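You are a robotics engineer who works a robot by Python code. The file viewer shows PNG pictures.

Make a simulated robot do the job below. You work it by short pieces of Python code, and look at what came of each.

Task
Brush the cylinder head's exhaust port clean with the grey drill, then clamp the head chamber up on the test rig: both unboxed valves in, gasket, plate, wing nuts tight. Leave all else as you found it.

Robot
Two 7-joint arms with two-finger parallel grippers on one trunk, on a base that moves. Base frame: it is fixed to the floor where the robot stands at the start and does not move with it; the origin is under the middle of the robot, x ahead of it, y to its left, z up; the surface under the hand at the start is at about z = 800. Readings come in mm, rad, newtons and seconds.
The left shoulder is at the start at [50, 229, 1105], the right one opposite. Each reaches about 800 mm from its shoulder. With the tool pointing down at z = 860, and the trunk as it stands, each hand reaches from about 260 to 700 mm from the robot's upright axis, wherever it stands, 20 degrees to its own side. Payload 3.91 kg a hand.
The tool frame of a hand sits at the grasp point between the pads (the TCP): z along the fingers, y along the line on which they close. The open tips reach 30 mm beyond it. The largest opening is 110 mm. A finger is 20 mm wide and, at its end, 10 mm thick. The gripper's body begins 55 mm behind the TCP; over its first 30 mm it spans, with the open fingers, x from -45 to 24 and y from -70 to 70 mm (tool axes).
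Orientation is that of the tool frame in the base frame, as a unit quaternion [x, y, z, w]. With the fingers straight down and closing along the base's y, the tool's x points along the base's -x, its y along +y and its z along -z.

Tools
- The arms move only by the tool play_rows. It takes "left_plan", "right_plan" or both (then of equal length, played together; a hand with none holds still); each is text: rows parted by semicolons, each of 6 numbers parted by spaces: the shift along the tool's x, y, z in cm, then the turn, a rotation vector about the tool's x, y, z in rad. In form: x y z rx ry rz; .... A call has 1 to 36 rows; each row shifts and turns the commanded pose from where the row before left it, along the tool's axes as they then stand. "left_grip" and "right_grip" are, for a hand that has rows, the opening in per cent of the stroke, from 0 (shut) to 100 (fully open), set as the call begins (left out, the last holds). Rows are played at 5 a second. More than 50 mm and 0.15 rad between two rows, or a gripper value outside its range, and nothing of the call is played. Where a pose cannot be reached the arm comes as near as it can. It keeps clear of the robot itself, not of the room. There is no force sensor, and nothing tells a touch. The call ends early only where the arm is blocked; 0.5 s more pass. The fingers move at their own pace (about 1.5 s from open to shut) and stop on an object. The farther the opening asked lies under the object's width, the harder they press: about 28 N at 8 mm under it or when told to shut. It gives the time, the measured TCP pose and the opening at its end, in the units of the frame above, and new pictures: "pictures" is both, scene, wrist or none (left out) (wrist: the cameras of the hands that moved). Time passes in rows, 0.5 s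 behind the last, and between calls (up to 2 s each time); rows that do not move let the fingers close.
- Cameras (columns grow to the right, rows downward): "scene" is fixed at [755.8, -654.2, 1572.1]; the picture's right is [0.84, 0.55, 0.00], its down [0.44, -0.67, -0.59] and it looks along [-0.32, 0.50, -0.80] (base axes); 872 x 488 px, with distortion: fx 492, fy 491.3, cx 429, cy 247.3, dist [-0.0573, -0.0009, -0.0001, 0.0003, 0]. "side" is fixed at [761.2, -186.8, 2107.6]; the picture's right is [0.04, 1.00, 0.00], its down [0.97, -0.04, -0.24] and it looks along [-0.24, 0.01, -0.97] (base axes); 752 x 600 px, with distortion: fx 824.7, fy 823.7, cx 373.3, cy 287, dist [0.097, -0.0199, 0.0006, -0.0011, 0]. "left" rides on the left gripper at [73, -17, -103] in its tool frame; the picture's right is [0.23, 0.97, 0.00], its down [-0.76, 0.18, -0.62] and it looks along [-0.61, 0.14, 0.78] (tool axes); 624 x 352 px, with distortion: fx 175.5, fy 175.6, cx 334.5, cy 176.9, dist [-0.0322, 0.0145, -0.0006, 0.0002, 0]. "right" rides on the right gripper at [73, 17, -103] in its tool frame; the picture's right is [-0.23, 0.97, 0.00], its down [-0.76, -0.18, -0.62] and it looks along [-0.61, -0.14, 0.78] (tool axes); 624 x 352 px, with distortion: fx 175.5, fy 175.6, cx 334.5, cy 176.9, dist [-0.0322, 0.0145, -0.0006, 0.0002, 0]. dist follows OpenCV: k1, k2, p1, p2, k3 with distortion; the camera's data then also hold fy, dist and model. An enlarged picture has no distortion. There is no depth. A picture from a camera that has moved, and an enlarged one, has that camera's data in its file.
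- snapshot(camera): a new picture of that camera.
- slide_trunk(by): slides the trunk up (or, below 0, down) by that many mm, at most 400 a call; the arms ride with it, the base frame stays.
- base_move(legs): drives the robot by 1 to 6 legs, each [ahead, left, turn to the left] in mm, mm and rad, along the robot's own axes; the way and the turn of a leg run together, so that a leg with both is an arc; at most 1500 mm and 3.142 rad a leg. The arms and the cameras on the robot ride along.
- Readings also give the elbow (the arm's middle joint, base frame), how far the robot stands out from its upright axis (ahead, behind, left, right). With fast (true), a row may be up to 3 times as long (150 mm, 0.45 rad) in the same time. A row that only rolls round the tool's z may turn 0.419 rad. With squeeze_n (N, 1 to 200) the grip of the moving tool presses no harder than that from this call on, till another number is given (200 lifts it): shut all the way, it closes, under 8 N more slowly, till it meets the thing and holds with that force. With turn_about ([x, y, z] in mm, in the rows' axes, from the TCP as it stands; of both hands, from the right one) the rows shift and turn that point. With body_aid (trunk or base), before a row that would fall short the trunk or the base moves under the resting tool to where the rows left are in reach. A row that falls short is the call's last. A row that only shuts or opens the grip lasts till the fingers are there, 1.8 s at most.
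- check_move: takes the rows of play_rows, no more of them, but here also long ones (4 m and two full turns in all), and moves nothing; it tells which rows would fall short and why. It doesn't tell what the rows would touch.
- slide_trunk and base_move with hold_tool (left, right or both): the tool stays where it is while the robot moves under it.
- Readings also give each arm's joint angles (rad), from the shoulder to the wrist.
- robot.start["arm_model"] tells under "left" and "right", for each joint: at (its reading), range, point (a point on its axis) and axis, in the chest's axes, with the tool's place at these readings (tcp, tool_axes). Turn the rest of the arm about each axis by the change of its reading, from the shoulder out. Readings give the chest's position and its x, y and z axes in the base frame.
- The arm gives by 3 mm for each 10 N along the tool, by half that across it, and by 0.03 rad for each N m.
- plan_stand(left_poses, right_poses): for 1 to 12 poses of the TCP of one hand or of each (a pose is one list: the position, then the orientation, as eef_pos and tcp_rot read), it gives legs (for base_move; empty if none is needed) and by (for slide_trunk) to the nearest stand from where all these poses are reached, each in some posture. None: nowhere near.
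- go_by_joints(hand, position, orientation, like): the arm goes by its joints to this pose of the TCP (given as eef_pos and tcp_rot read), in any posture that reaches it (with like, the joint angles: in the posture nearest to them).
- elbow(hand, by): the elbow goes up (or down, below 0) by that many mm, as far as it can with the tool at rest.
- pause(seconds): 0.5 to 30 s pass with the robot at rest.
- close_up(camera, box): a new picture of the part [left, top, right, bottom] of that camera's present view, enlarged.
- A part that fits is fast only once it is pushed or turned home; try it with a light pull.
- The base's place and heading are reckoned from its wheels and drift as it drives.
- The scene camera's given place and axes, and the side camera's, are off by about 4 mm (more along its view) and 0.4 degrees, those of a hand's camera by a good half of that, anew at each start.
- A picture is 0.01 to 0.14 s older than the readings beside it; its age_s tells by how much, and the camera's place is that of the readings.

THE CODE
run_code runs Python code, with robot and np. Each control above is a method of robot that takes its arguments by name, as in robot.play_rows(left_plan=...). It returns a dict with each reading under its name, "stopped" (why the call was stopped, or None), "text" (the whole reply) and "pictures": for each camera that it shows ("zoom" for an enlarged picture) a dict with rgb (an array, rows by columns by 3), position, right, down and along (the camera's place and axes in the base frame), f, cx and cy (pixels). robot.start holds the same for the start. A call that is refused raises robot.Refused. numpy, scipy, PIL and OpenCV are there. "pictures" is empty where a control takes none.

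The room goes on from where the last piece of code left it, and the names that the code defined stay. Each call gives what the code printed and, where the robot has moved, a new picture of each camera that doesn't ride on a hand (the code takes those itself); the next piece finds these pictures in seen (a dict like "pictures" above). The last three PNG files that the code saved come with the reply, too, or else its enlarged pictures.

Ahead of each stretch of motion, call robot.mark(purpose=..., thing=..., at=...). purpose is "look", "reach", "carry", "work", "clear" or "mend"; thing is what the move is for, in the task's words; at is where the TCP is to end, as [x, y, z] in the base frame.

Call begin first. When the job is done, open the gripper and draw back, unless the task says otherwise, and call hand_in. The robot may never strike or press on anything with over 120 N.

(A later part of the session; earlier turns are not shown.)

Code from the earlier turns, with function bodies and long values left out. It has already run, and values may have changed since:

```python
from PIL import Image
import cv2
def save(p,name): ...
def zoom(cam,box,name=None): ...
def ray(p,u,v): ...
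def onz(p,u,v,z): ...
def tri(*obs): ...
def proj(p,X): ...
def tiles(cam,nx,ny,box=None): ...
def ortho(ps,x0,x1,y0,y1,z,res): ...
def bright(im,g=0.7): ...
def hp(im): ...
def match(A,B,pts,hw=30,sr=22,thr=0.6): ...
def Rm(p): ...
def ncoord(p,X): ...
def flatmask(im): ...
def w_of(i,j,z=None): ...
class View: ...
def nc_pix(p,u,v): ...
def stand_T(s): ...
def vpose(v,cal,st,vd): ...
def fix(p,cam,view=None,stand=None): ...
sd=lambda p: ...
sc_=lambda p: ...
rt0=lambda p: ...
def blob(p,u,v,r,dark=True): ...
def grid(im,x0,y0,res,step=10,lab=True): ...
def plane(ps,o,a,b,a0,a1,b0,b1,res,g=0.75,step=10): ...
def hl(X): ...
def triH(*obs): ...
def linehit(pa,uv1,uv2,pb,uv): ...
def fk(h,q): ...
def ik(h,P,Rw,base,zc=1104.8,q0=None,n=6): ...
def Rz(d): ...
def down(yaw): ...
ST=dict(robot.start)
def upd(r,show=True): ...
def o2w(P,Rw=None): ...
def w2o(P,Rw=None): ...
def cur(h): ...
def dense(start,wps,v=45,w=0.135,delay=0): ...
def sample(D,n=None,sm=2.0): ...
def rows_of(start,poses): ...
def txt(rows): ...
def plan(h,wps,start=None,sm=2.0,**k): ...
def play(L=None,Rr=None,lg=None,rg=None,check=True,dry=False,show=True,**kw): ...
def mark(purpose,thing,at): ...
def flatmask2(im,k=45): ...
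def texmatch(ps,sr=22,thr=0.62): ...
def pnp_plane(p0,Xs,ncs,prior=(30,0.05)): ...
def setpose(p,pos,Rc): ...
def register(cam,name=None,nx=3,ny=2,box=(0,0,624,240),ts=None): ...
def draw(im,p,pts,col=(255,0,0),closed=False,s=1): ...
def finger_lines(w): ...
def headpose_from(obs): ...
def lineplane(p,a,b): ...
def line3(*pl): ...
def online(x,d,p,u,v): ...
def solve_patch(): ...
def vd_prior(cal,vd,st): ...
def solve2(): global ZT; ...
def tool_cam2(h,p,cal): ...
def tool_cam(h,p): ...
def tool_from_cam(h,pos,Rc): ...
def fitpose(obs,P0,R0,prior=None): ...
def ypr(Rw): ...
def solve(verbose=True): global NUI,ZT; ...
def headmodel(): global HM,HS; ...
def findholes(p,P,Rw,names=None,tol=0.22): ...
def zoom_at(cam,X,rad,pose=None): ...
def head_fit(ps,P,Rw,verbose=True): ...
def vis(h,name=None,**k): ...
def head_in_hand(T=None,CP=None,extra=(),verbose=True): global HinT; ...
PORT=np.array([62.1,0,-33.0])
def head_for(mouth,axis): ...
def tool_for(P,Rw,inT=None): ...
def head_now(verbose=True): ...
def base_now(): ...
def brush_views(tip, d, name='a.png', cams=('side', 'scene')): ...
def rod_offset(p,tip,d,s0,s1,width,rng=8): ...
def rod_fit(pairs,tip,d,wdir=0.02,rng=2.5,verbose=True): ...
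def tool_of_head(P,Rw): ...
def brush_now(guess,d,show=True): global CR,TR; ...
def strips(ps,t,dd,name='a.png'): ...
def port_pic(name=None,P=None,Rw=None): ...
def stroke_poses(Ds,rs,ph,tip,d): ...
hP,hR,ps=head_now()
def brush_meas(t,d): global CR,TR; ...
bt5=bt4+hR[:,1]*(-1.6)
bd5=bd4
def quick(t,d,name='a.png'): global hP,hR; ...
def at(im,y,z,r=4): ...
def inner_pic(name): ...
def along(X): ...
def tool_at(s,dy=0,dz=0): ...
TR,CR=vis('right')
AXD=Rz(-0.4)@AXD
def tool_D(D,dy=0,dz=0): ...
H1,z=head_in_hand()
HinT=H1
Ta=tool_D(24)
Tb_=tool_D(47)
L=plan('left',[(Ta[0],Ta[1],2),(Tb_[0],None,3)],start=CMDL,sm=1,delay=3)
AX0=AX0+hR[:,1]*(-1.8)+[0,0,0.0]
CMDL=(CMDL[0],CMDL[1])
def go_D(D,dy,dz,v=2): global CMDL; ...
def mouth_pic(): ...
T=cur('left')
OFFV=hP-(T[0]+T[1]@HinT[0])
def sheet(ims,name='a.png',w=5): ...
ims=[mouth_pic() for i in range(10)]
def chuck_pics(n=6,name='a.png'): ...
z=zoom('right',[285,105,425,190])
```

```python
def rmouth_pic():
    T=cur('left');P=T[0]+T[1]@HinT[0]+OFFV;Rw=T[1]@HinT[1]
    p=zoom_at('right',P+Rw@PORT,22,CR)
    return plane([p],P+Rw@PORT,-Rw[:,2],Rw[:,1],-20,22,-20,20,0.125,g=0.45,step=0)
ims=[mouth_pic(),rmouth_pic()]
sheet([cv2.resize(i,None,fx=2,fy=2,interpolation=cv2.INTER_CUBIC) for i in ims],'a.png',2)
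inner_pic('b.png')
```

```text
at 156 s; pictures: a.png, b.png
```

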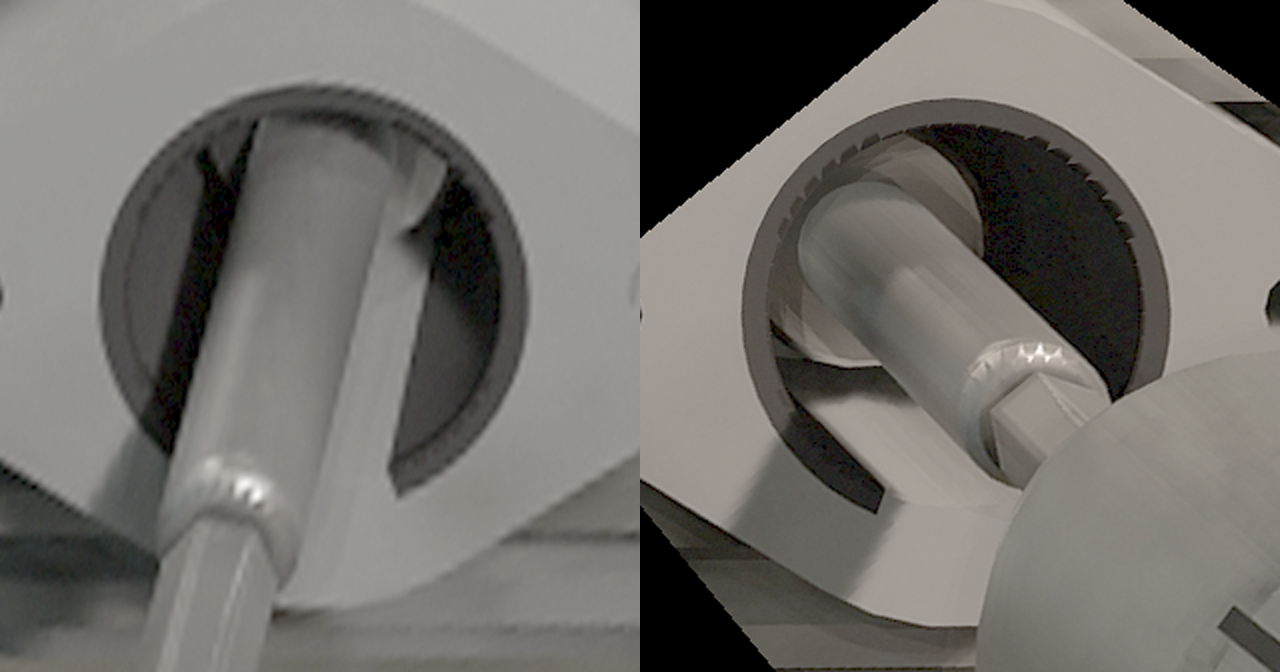

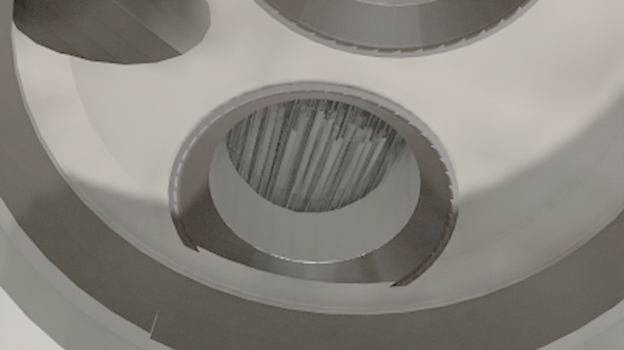

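```python
def seq_D(pts,sm=1):
    global CMDL
    wps=[]
    for D,dy,dz,v in pts:
        T=tool_D(D,dy,dz);wps.append((T[0],T[1],v))
    L=plan('left',wps,start=CMDL,sm=sm);CMDL=T
    mark('work','exhaust port',T[0])
    return play(L,check=False,show=False)
seq_D([(52,1.5,0.5,2),(47,1.5,0.3,4),(11,1.5,0.3,9)])
ip=inner_pic('b.png')
a,b=quick(bt5,bd5);print('tool err',hR.T@(tool_for(hP,hR)[0]-CMDL[0]))
Image.fromarray(plane([ip],HinT[0]+HinT[1]@[0,0,-45],HinT[1][:,0],HinT[1][:,1],15,55,-15,20,0.06,g=0.4,step=5)).save('c.png')
```

```text
head [296.55 -10.97 865.11] [-67.72   0.45  -1.17] tip in head [ 67.34   3.93 -33.1 ]
tool err [ 1.07 -0.22  0.03]
at 159 s; pictures: scene, side, b.png, a.png, c.png
```

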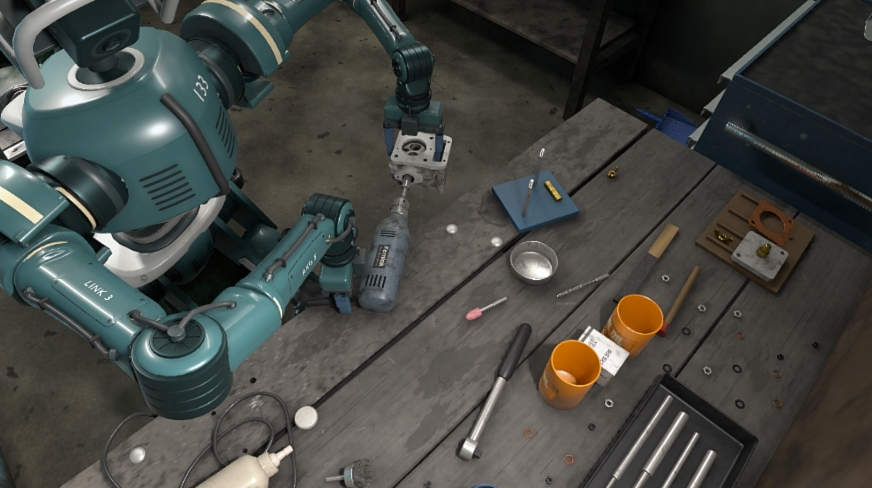

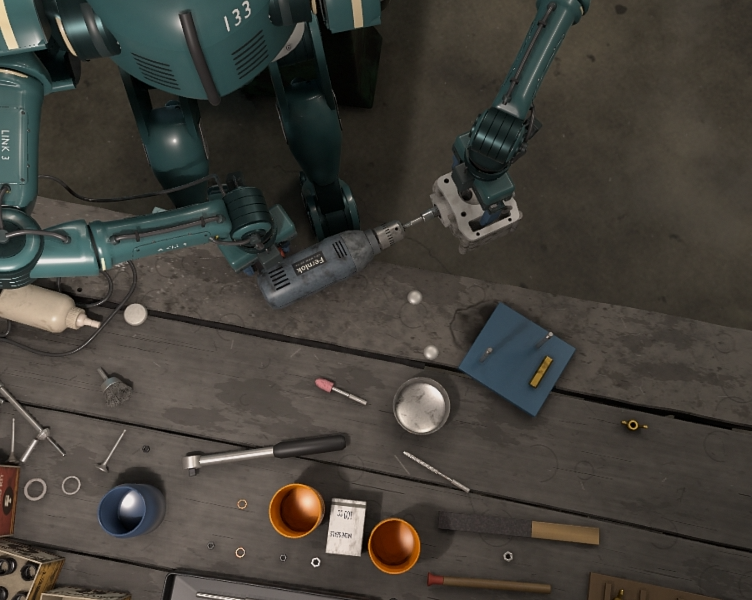

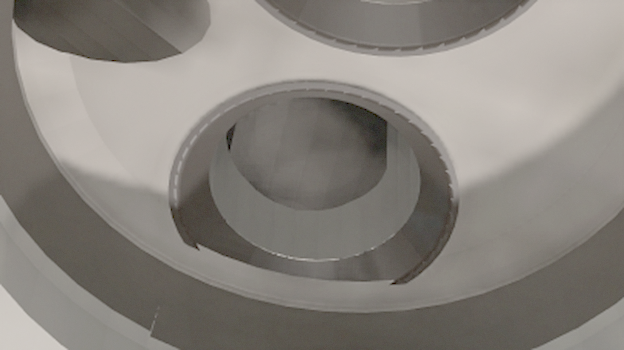

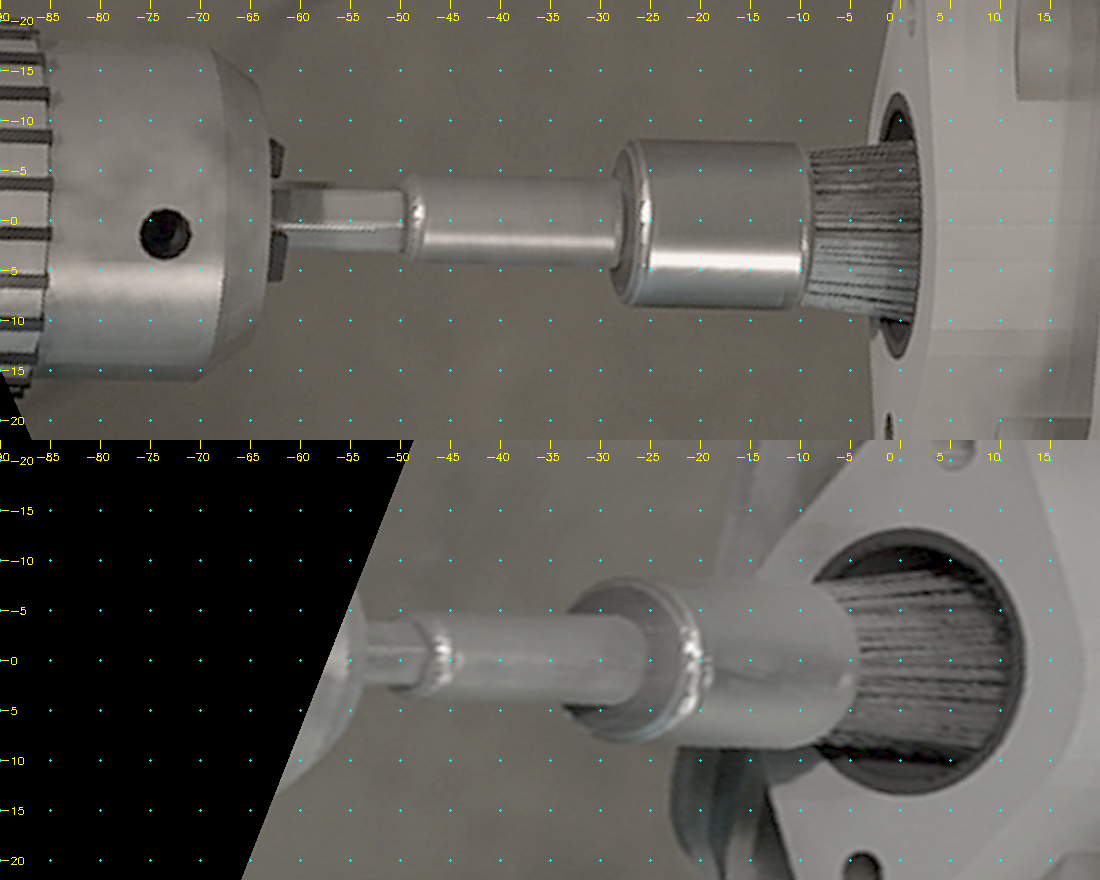

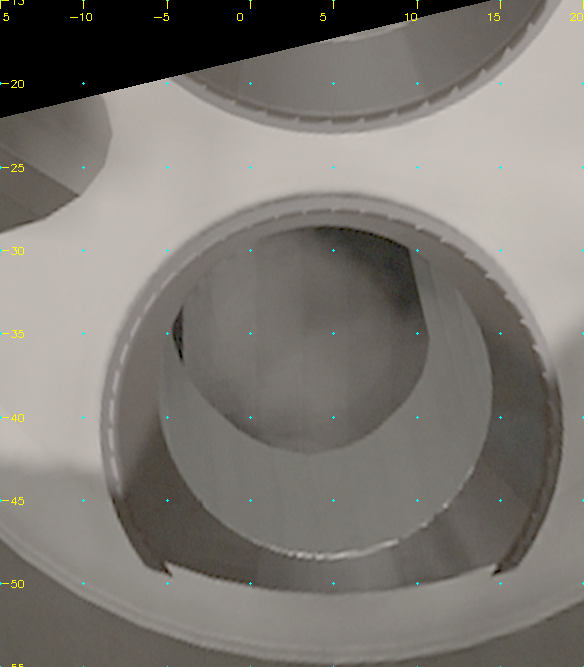

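```python
T=cur('left');OFFV=hP-(T[0]+T[1]@HinT[0])
def hx():
    T=cur('left');return T[0]+T[1]@HinT[0]+OFFV,T[1]@HinT[1]
def side_strip():
    P,Rw=hx();o=P+Rw@PORT;dd=-Rw[:,0];p=zoom_at('side',o-dd*35,48);n=np.cross(dd,o-p['position']);n/=np.linalg.norm(n)
    return plane([p],o,n,dd,-20,22,-85,5,0.125,g=0.55,step=10)
seq_D([(12,-2.5,3.6,4)])
ims=[];st=[]
for i in range(3):
    ims.append(mouth_pic());st.append(side_strip())
seq_D([(12,2,0.3,4)])
ims.append(mouth_pic());st.append(side_strip())
Image.fromarray(np.vstack([np.hstack([x,y]) for x,y in zip(ims,st)])).save('a.png');print(ST['clock'])
```

```text
162.4
at 163 s; pictures: scene, side, a.png
```

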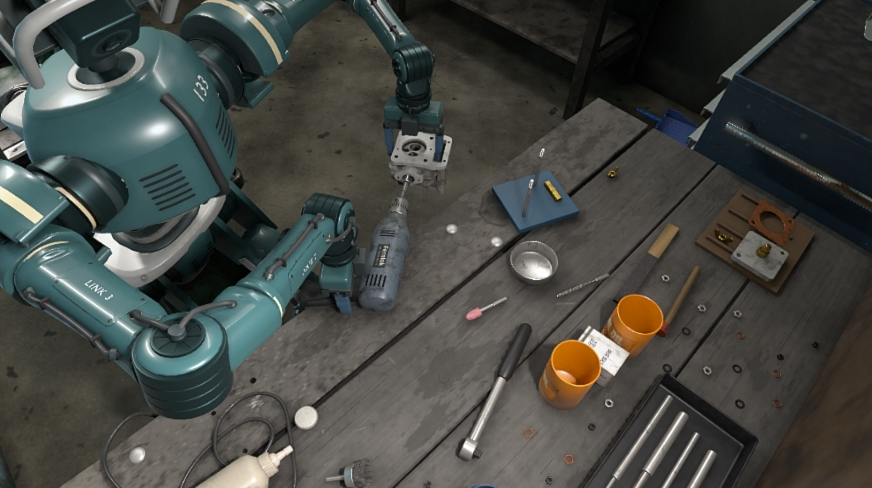

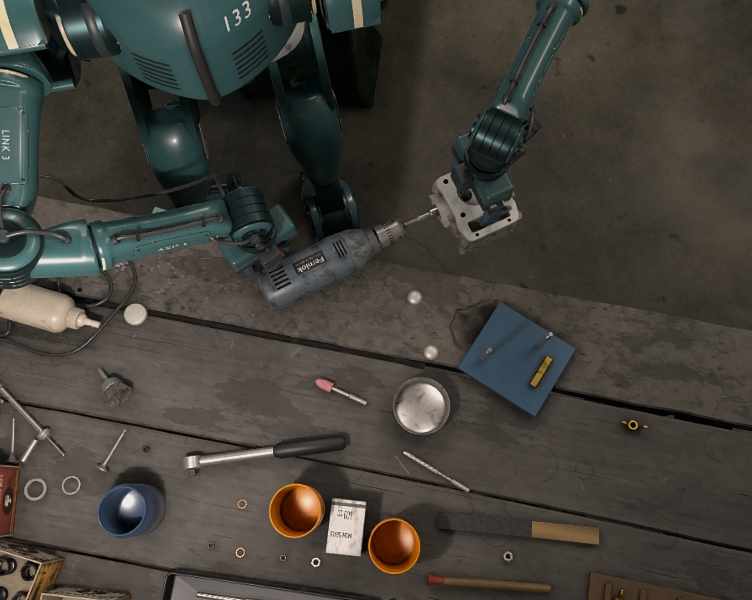

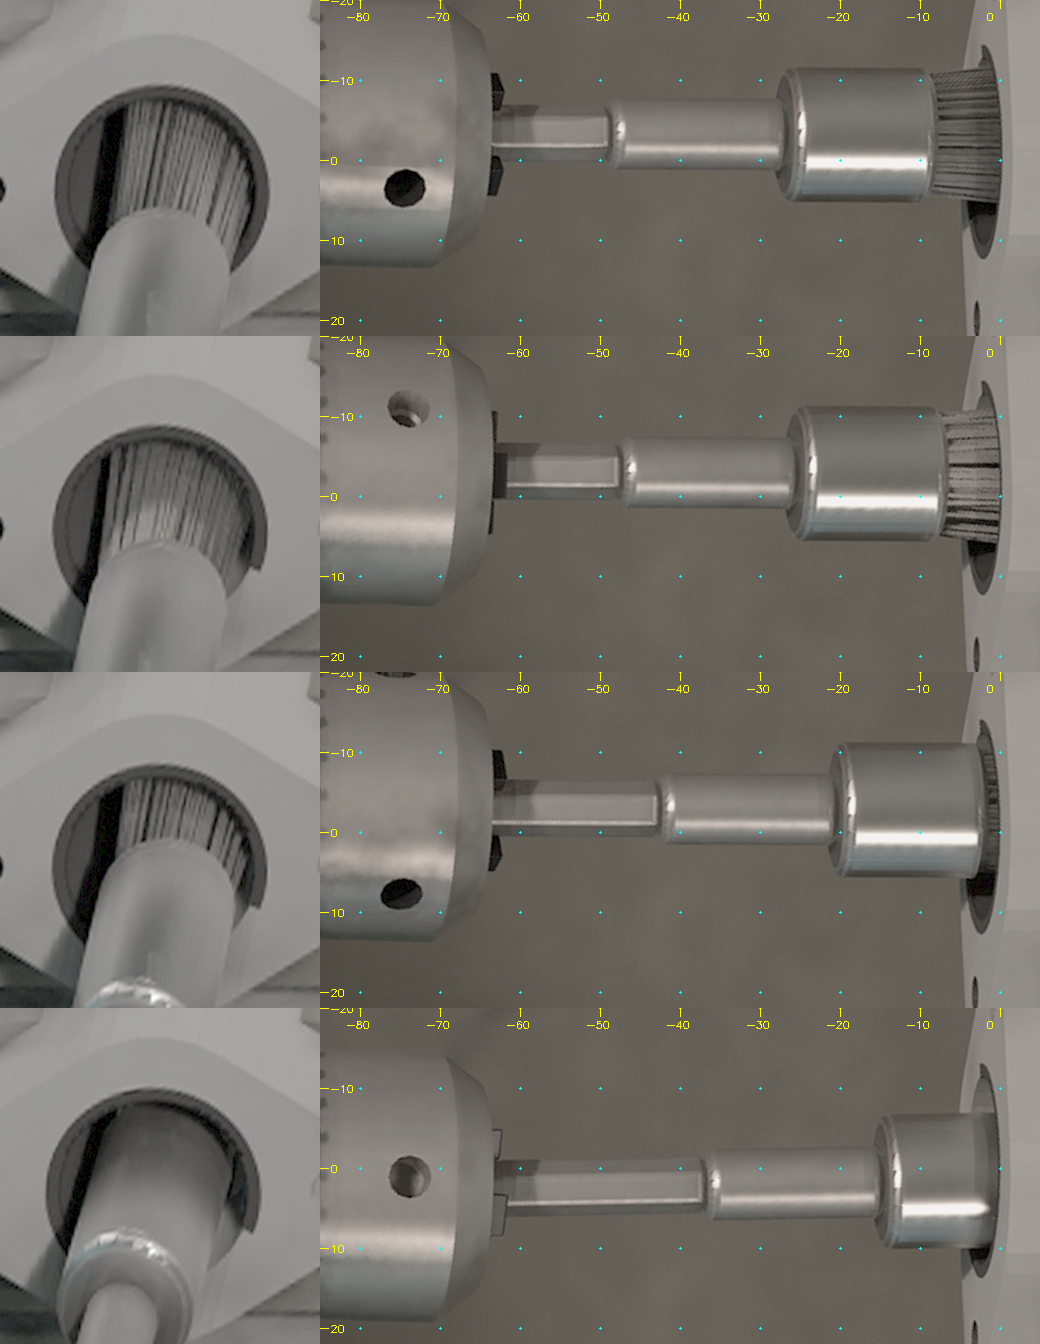

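```python
CY,CZ=1.5,0.3
def arc(D0,D1,t0,t1,secs,Ry=8,Rz_=4.8):
    n=int(secs*5);out=[]
    for k in range(n+1):
        th=np.radians(t0+(t1-t0)*k/n);out.append((D0+(D1-D0)*k/n,CY-Ry*np.sin(th),CZ+Rz_*np.cos(th)))
    return out
def lin(a,b,n): return [tuple(np.array(a,float)+(np.array(b,float)-np.array(a,float))*k/n) for k in range(1,n+1)]
STATE=(12,2,0.3)
def run_pts(pts):
    global CMDL,STATE
    poses=[tool_D(*p) for p in pts];L=rows_of(CMDL,poses);CMDL=poses[-1];STATE=pts[-1]
    mark('work','exhaust port',CMDL[0])
    return play(L,check=False,show=False)
def stroke(start,D0,D1,t0,t1,secs,**k):
    a=arc(D0,D1,t0,t1,secs,**k);seat=(52,CY,CZ)
    p=lin(start,(start[0]+3,CY,CZ),1);p+=lin(p[-1],(44,CY,CZ),max(1,int(abs(44-p[-1][0])/7)));p+=lin(p[-1],seat,3)+[seat]
    p+=lin(seat,(D0,CY,CZ),max(2,int((52-D0)/8)))+[(D0,CY,CZ)]
    return p+lin(p[-1],a[0],1)+a
run_pts(stroke(STATE,10,10,85,140,2.0))
ims=[mouth_pic(),side_strip()]
run_pts(stroke(STATE,10,10,175,230,2.0))
ims+=[mouth_pic(),side_strip()]
run_pts(lin(STATE,(36,CY,CZ),4))
ims+=[mouth_pic(),side_strip()]
Image.fromarray(np.vstack([np.hstack(ims[i:i+2]) for i in(0,2,4)])).save('a.png')
H1,z=head_in_hand()
```

```text
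in-hand change [-0.13  0.    0.38] [0.01 0.97 0.02] 7
at 178 s; pictures: scene, side, a.png
```

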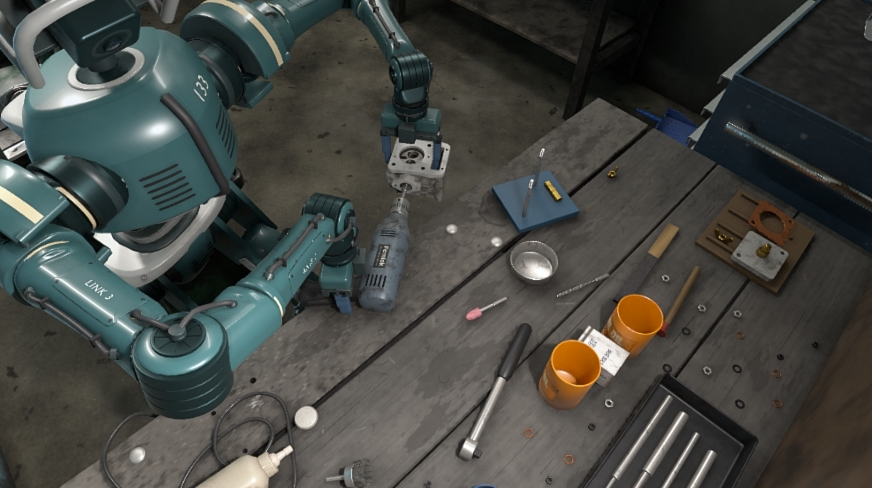

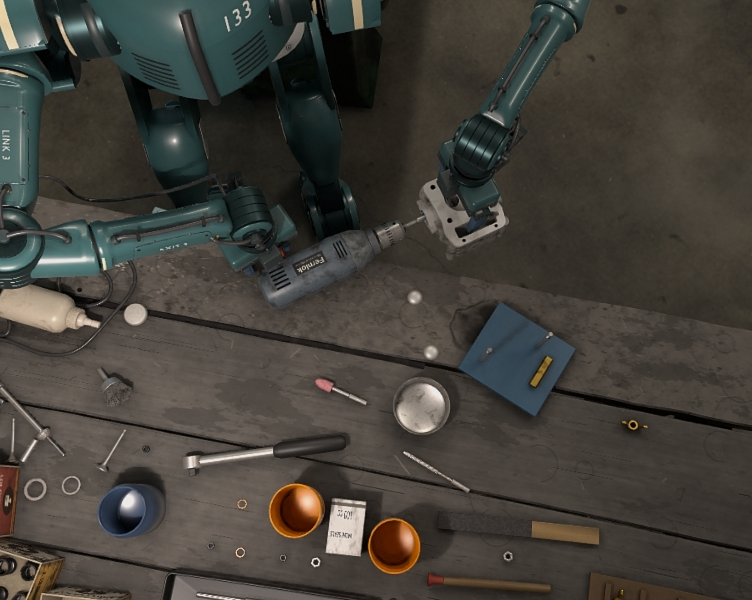

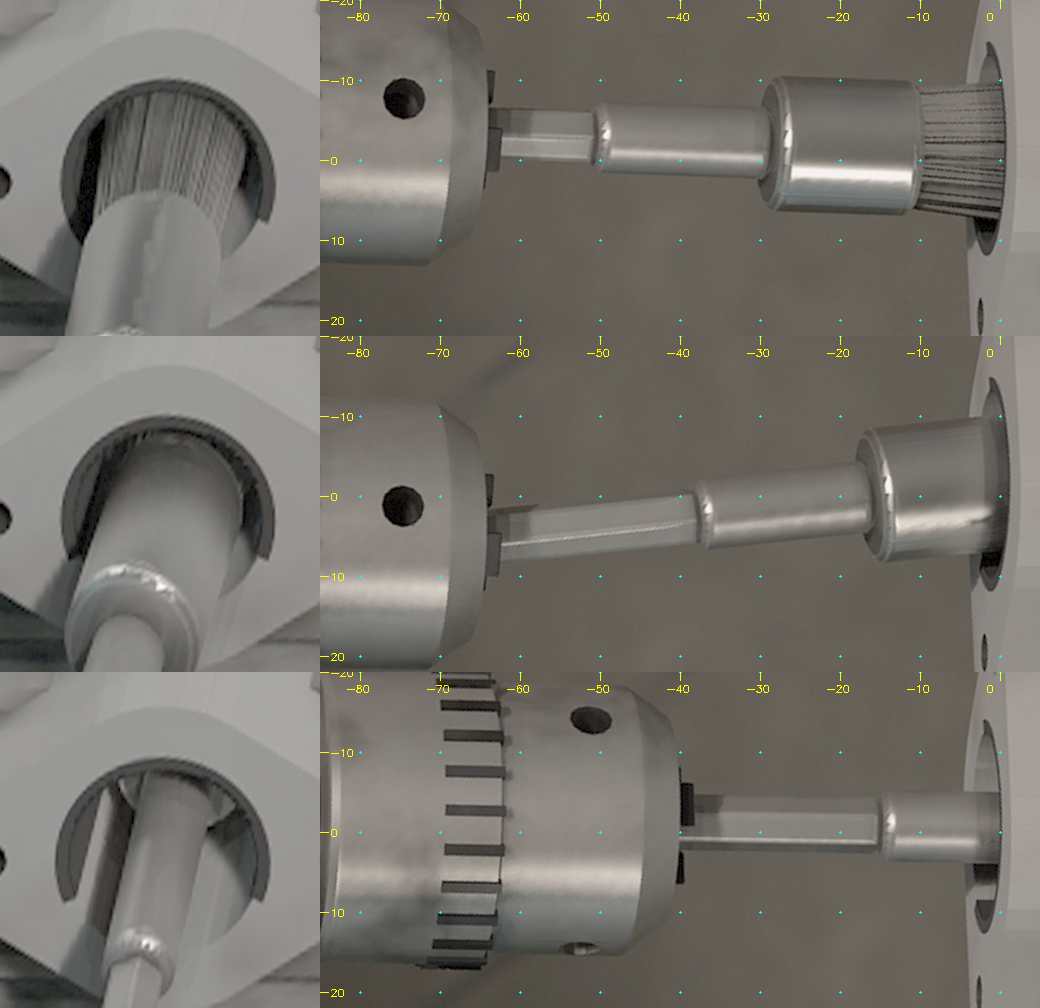

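```python
HinT_old=HinT;HinT=H1
def axis_check(name='b.png'):
    global hP,hR,OFFV,TR,CR
    T=cur('left');P=T[0]+T[1]@HinT[0];Rw=T[1]@HinT[1]
    a=zoom_at('side',P+Rw@[45,10,-10],85);b=zoom_at('scene',P+Rw@[35,10,-10],75)
    hP,hR=head_fit([a,b],P+OFFV,Rw,False);OFFV=hP-P
    o=hP+hR@PORT;dd=-hR[:,0];pr=zoom_at('right',o-dd*25,38,CR);ims=[]
    for p in(a,pr):
        n=np.cross(dd,o-p['position']);n/=np.linalg.norm(n);print('n in head',hR.T@n);ims.append(plane([p],o,n,dd,-24,24,-85,25,0.1,g=0.55,step=5))
    Image.fromarray(np.vstack(ims)).save(name);print('head',hP,ypr(hR),'port vs nominal axis',hR.T@(o-(AX0+AXD*along(o))))
    return a,b,pr
a,b,pr=axis_check()
ims=[mouth_pic(),rmouth_pic()]
sheet([cv2.resize(i,None,fx=2,fy=2,interpolation=cv2.INTER_CUBIC) for i in ims],'a.png',2)
```

```text
n in head [ 0.   -0.96  0.27]
n in head [-0.   -0.68 -0.73]
head [305.66 -33.43 864.89] [-67.59   0.82  -1.83] port vs nominal axis [ 0.01  1.1  -0.51]
at 183 s; pictures: b.png, a.png
```

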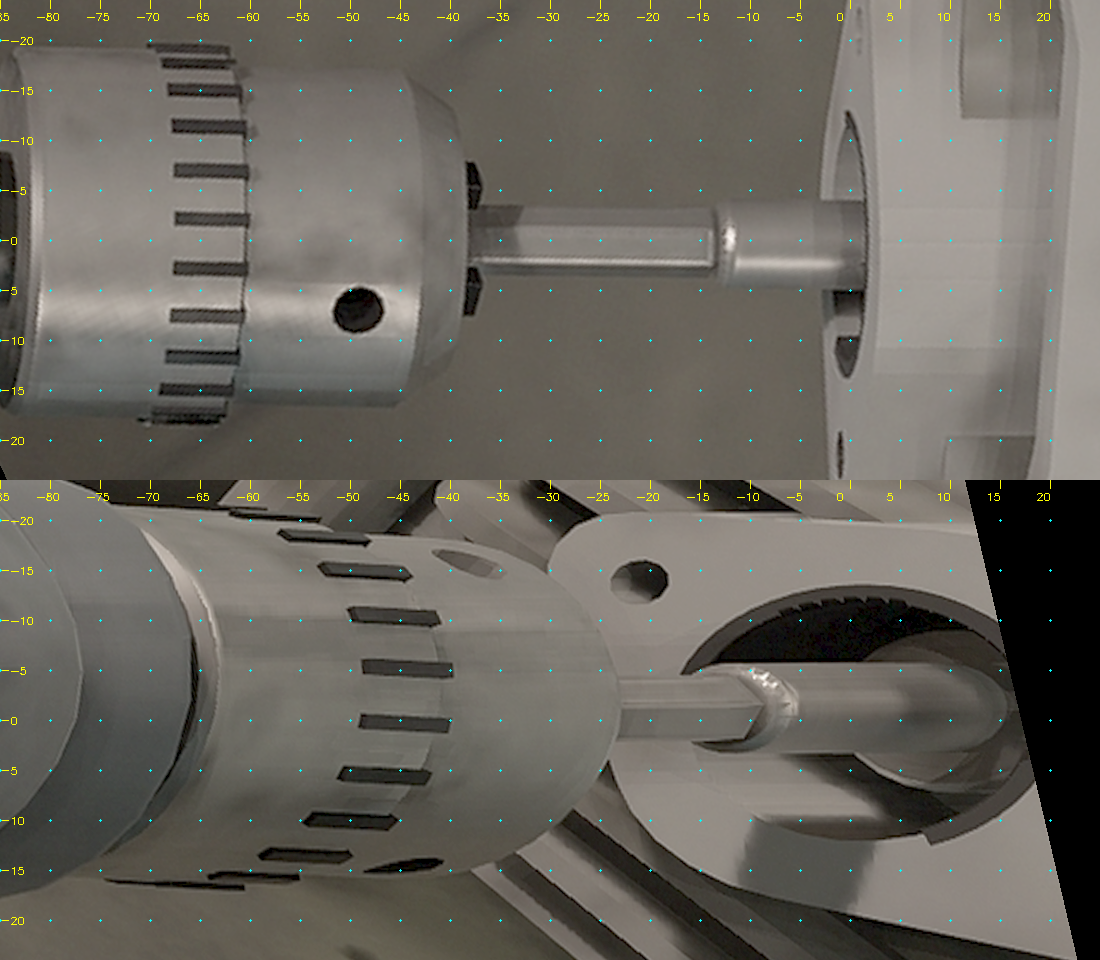

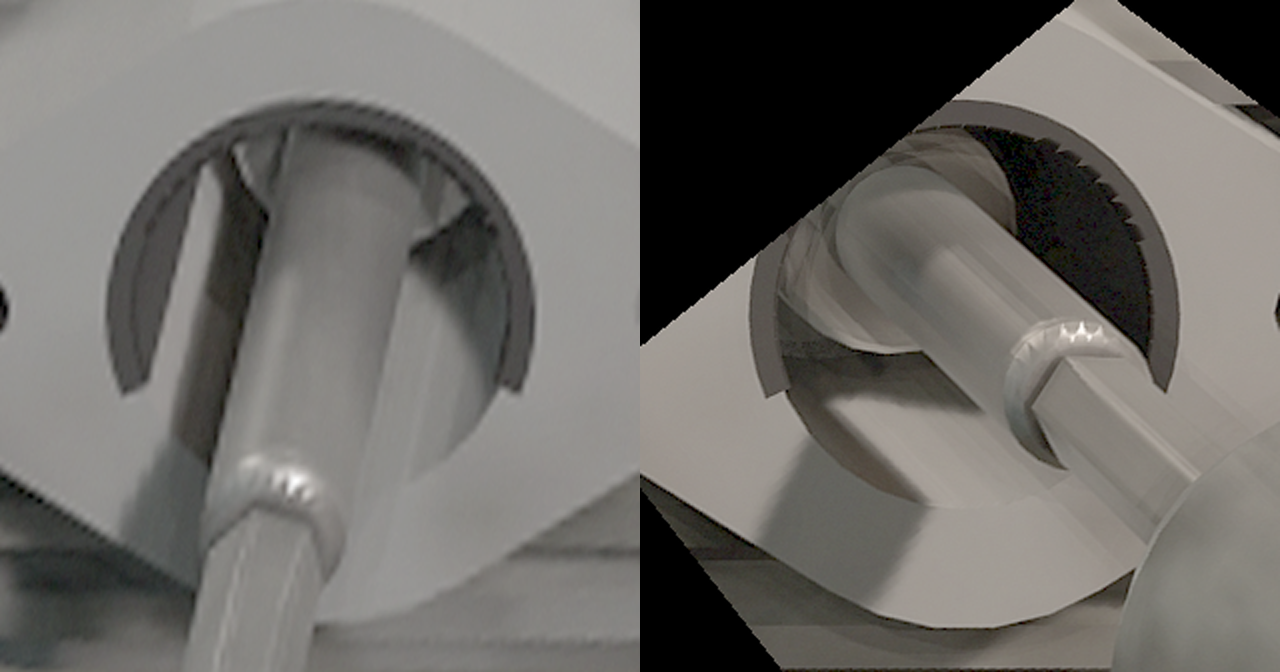

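```python
CY,CZ=1.7,-0.2
CMDL=tool_for(hP,hR)
def stroke2(start,D0,offs,seatD=50.5):
    seat=(seatD,CY,CZ);p=[]
    if start[0]<40:
        p=lin(start,(start[0]+4,CY,CZ),2 if abs(start[1]-CY)>9 else 1);p+=lin(p[-1],(44,CY,CZ),max(1,int(abs(44-p[-1][0])/7)))
    else: p=lin(start,(44,CY,CZ),2)
    p+=lin(p[-1],seat,3)+[seat]
    p+=lin(seat,(D0,CY,CZ),max(2,int((seatD-D0)/8)))
    for D,dy,dz,n in offs: p+=lin(p[-1],(D,CY+dy,CZ+dz),n)
    return p
STATE=(40,CY,CZ)
run_pts(stroke2(STATE,10,[(10,-4,-7.5,2),(10,-4,-7.5,3),(10,0,-7.5,2)]))
ims=[mouth_pic(),side_strip()]
run_pts(lin(STATE,(14,CY,CZ),1)+lin((14,CY,CZ),(37,CY,CZ),3))
ims+=[mouth_pic(),side_strip()]
Image.fromarray(np.vstack([np.hstack(ims[i:i+2]) for i in(0,2)])).save('a.png')
```

```text
at 189 s; pictures: scene, side, a.png
```

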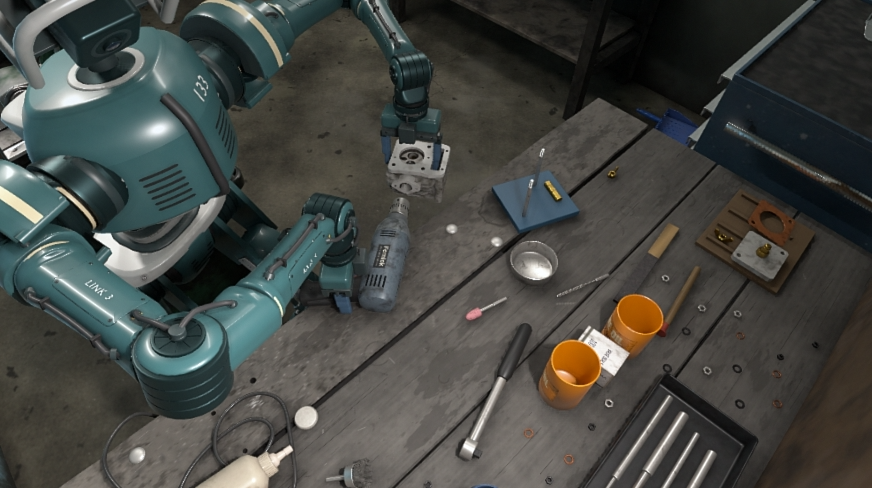

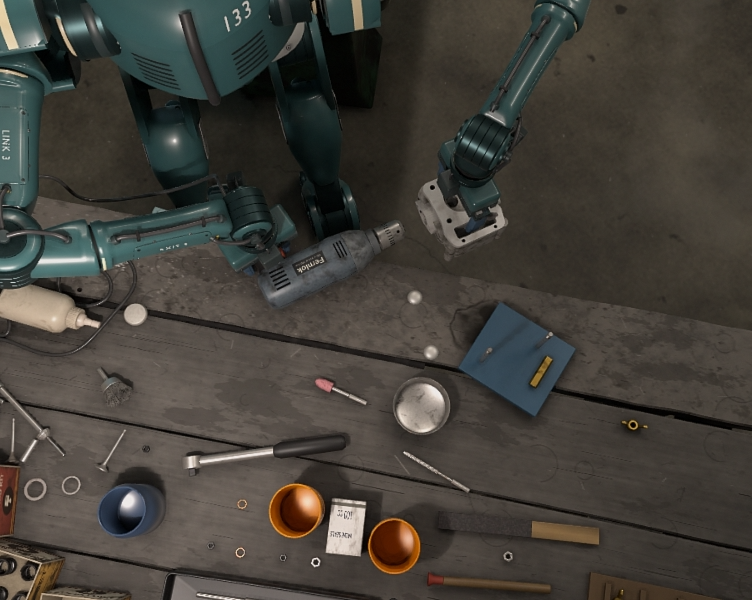

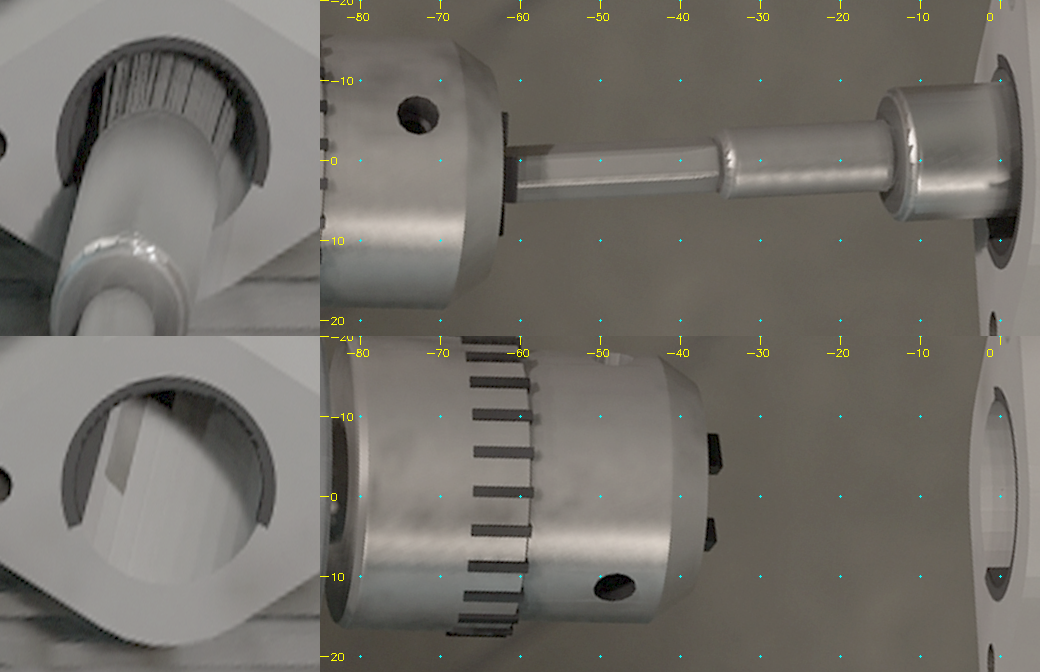

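```python
mark('mend','brush of the drill',cur('right')[0])
play(Rr=[np.zeros(6)]*3,rg=66,check=False)
f1=zoom('side',[270,60,560,290]);Image.fromarray(bright(f1['rgb'],0.5)).resize((1128,898),Image.BICUBIC).save('a.png')
f2=zoom('scene',[230,130,560,330]);Image.fromarray(bright(f2['rgb'],0.5)).resize((1308,730),Image.BICUBIC).save('b.png')
ims=[bright(robot.snapshot(camera=c)['pictures'][c]['rgb'],0.55) for c in('left','right')]
Image.fromarray(np.vstack(ims)).resize((1248,1408),Image.LANCZOS).save('c.png')
```

```text
t 190.2 stopped: None
  left [305.44 -31.84 870.3 ] yaw -67.6 z [  2.32  -5.88 -99.8 ] w 92.1 q [ 0.9   1.52 -1.07  2.26  1.47 -1.41 -0.61]
  right [ 380.56 -347.53  835.6 ] yaw 32.8 z [   0.14    0.25 -100.  ] w 66.6 q [ 1.6   0.2  -1.88  1.9   1.5  -1.27  1.31]
at 192 s; pictures: scene, side, a.png, b.png, c.png
```

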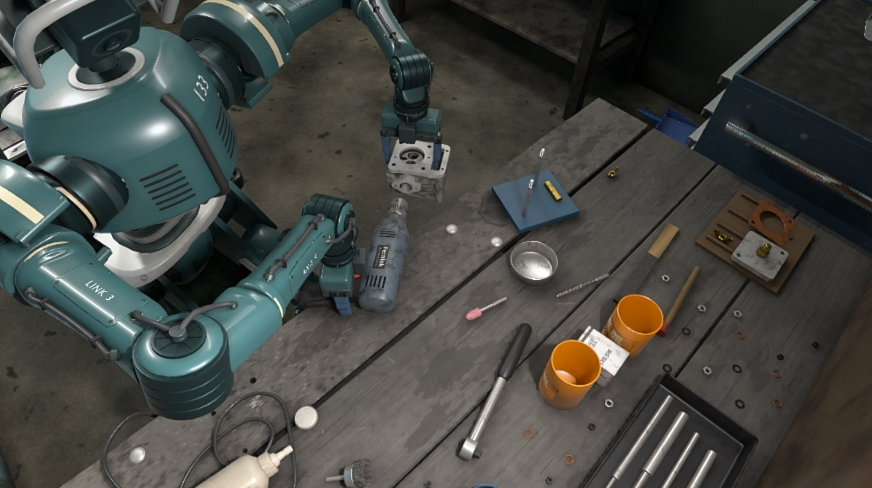

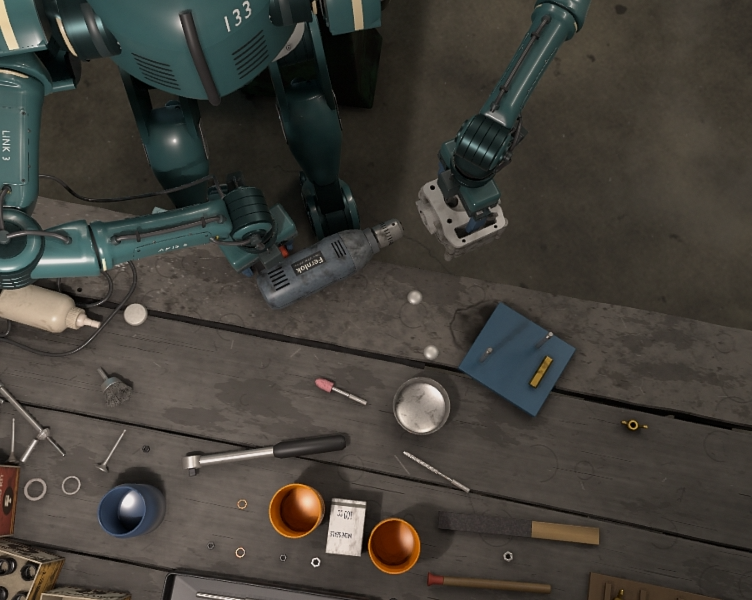

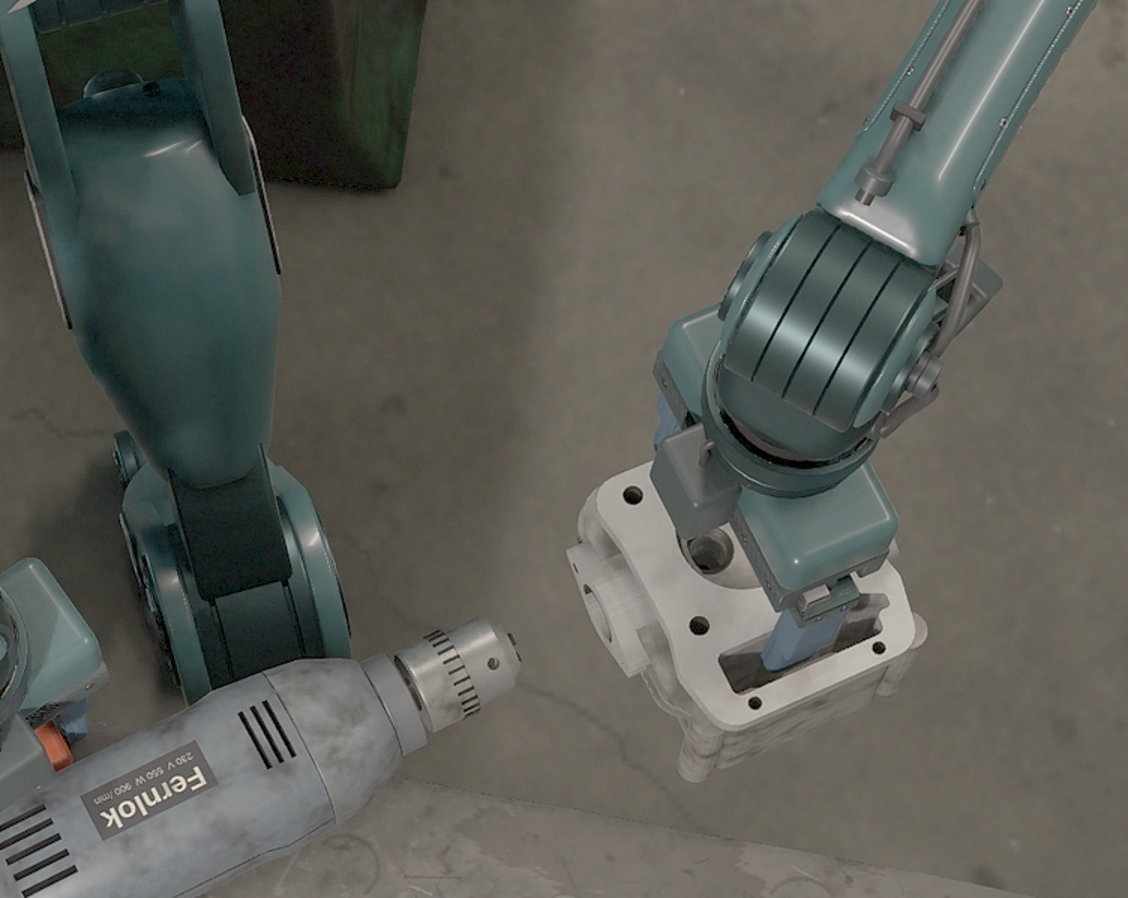

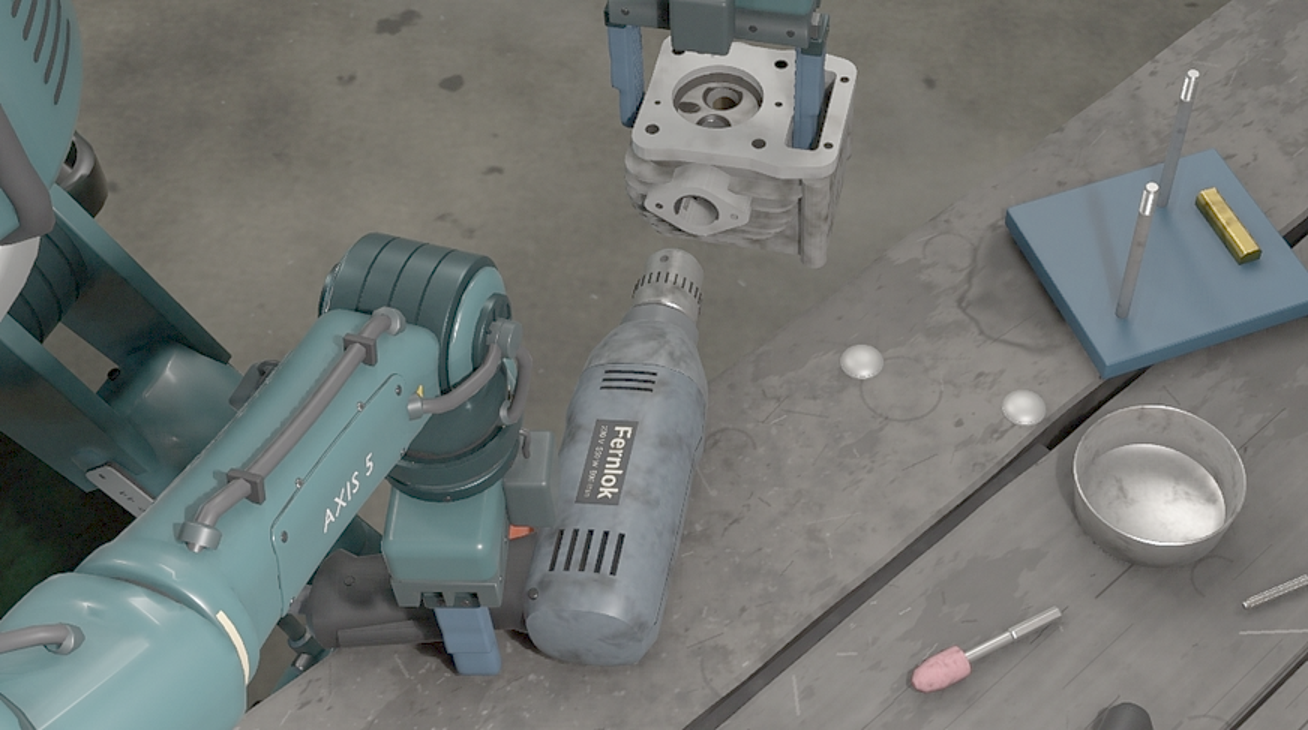

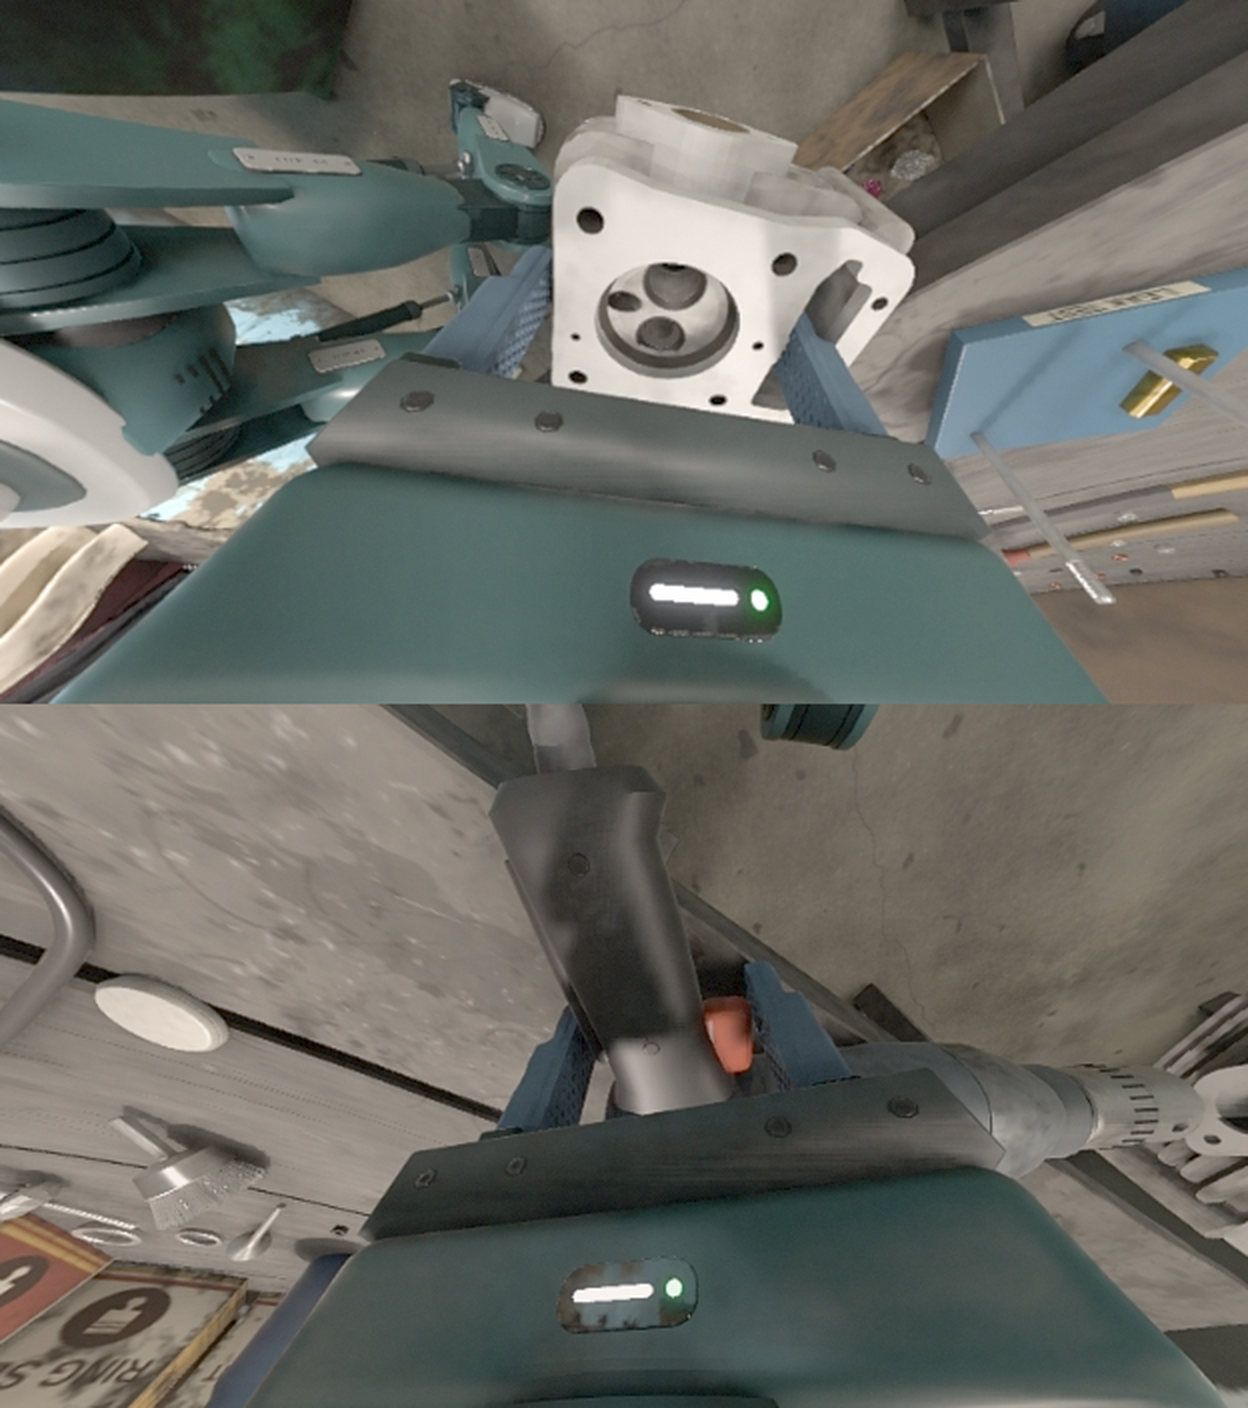

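```python
def tile_sheet(cam,box,nx,ny,name,g=0.5):
    l,t,r,b=box;rows=[]
    for j in range(ny):
        rows.append(np.hstack([bright(zoom(cam,[int(l+(r-l)*i/nx),int(t+(b-t)*j/ny),int(l+(r-l)*(i+1)/nx),int(t+(b-t)*(j+1)/ny)])['rgb'],g) for i in range(nx)]))
    Image.fromarray(np.vstack(rows)).save(name)
tile_sheet('left',(0,0,624,234),3,2,'a.png')
tile_sheet('right',(290,0,624,188),2,2,'b.png')
tile_sheet('side',(0,0,752,400),3,2,'c.png')
```

```text
at 192 s; pictures: a.png, b.png
```

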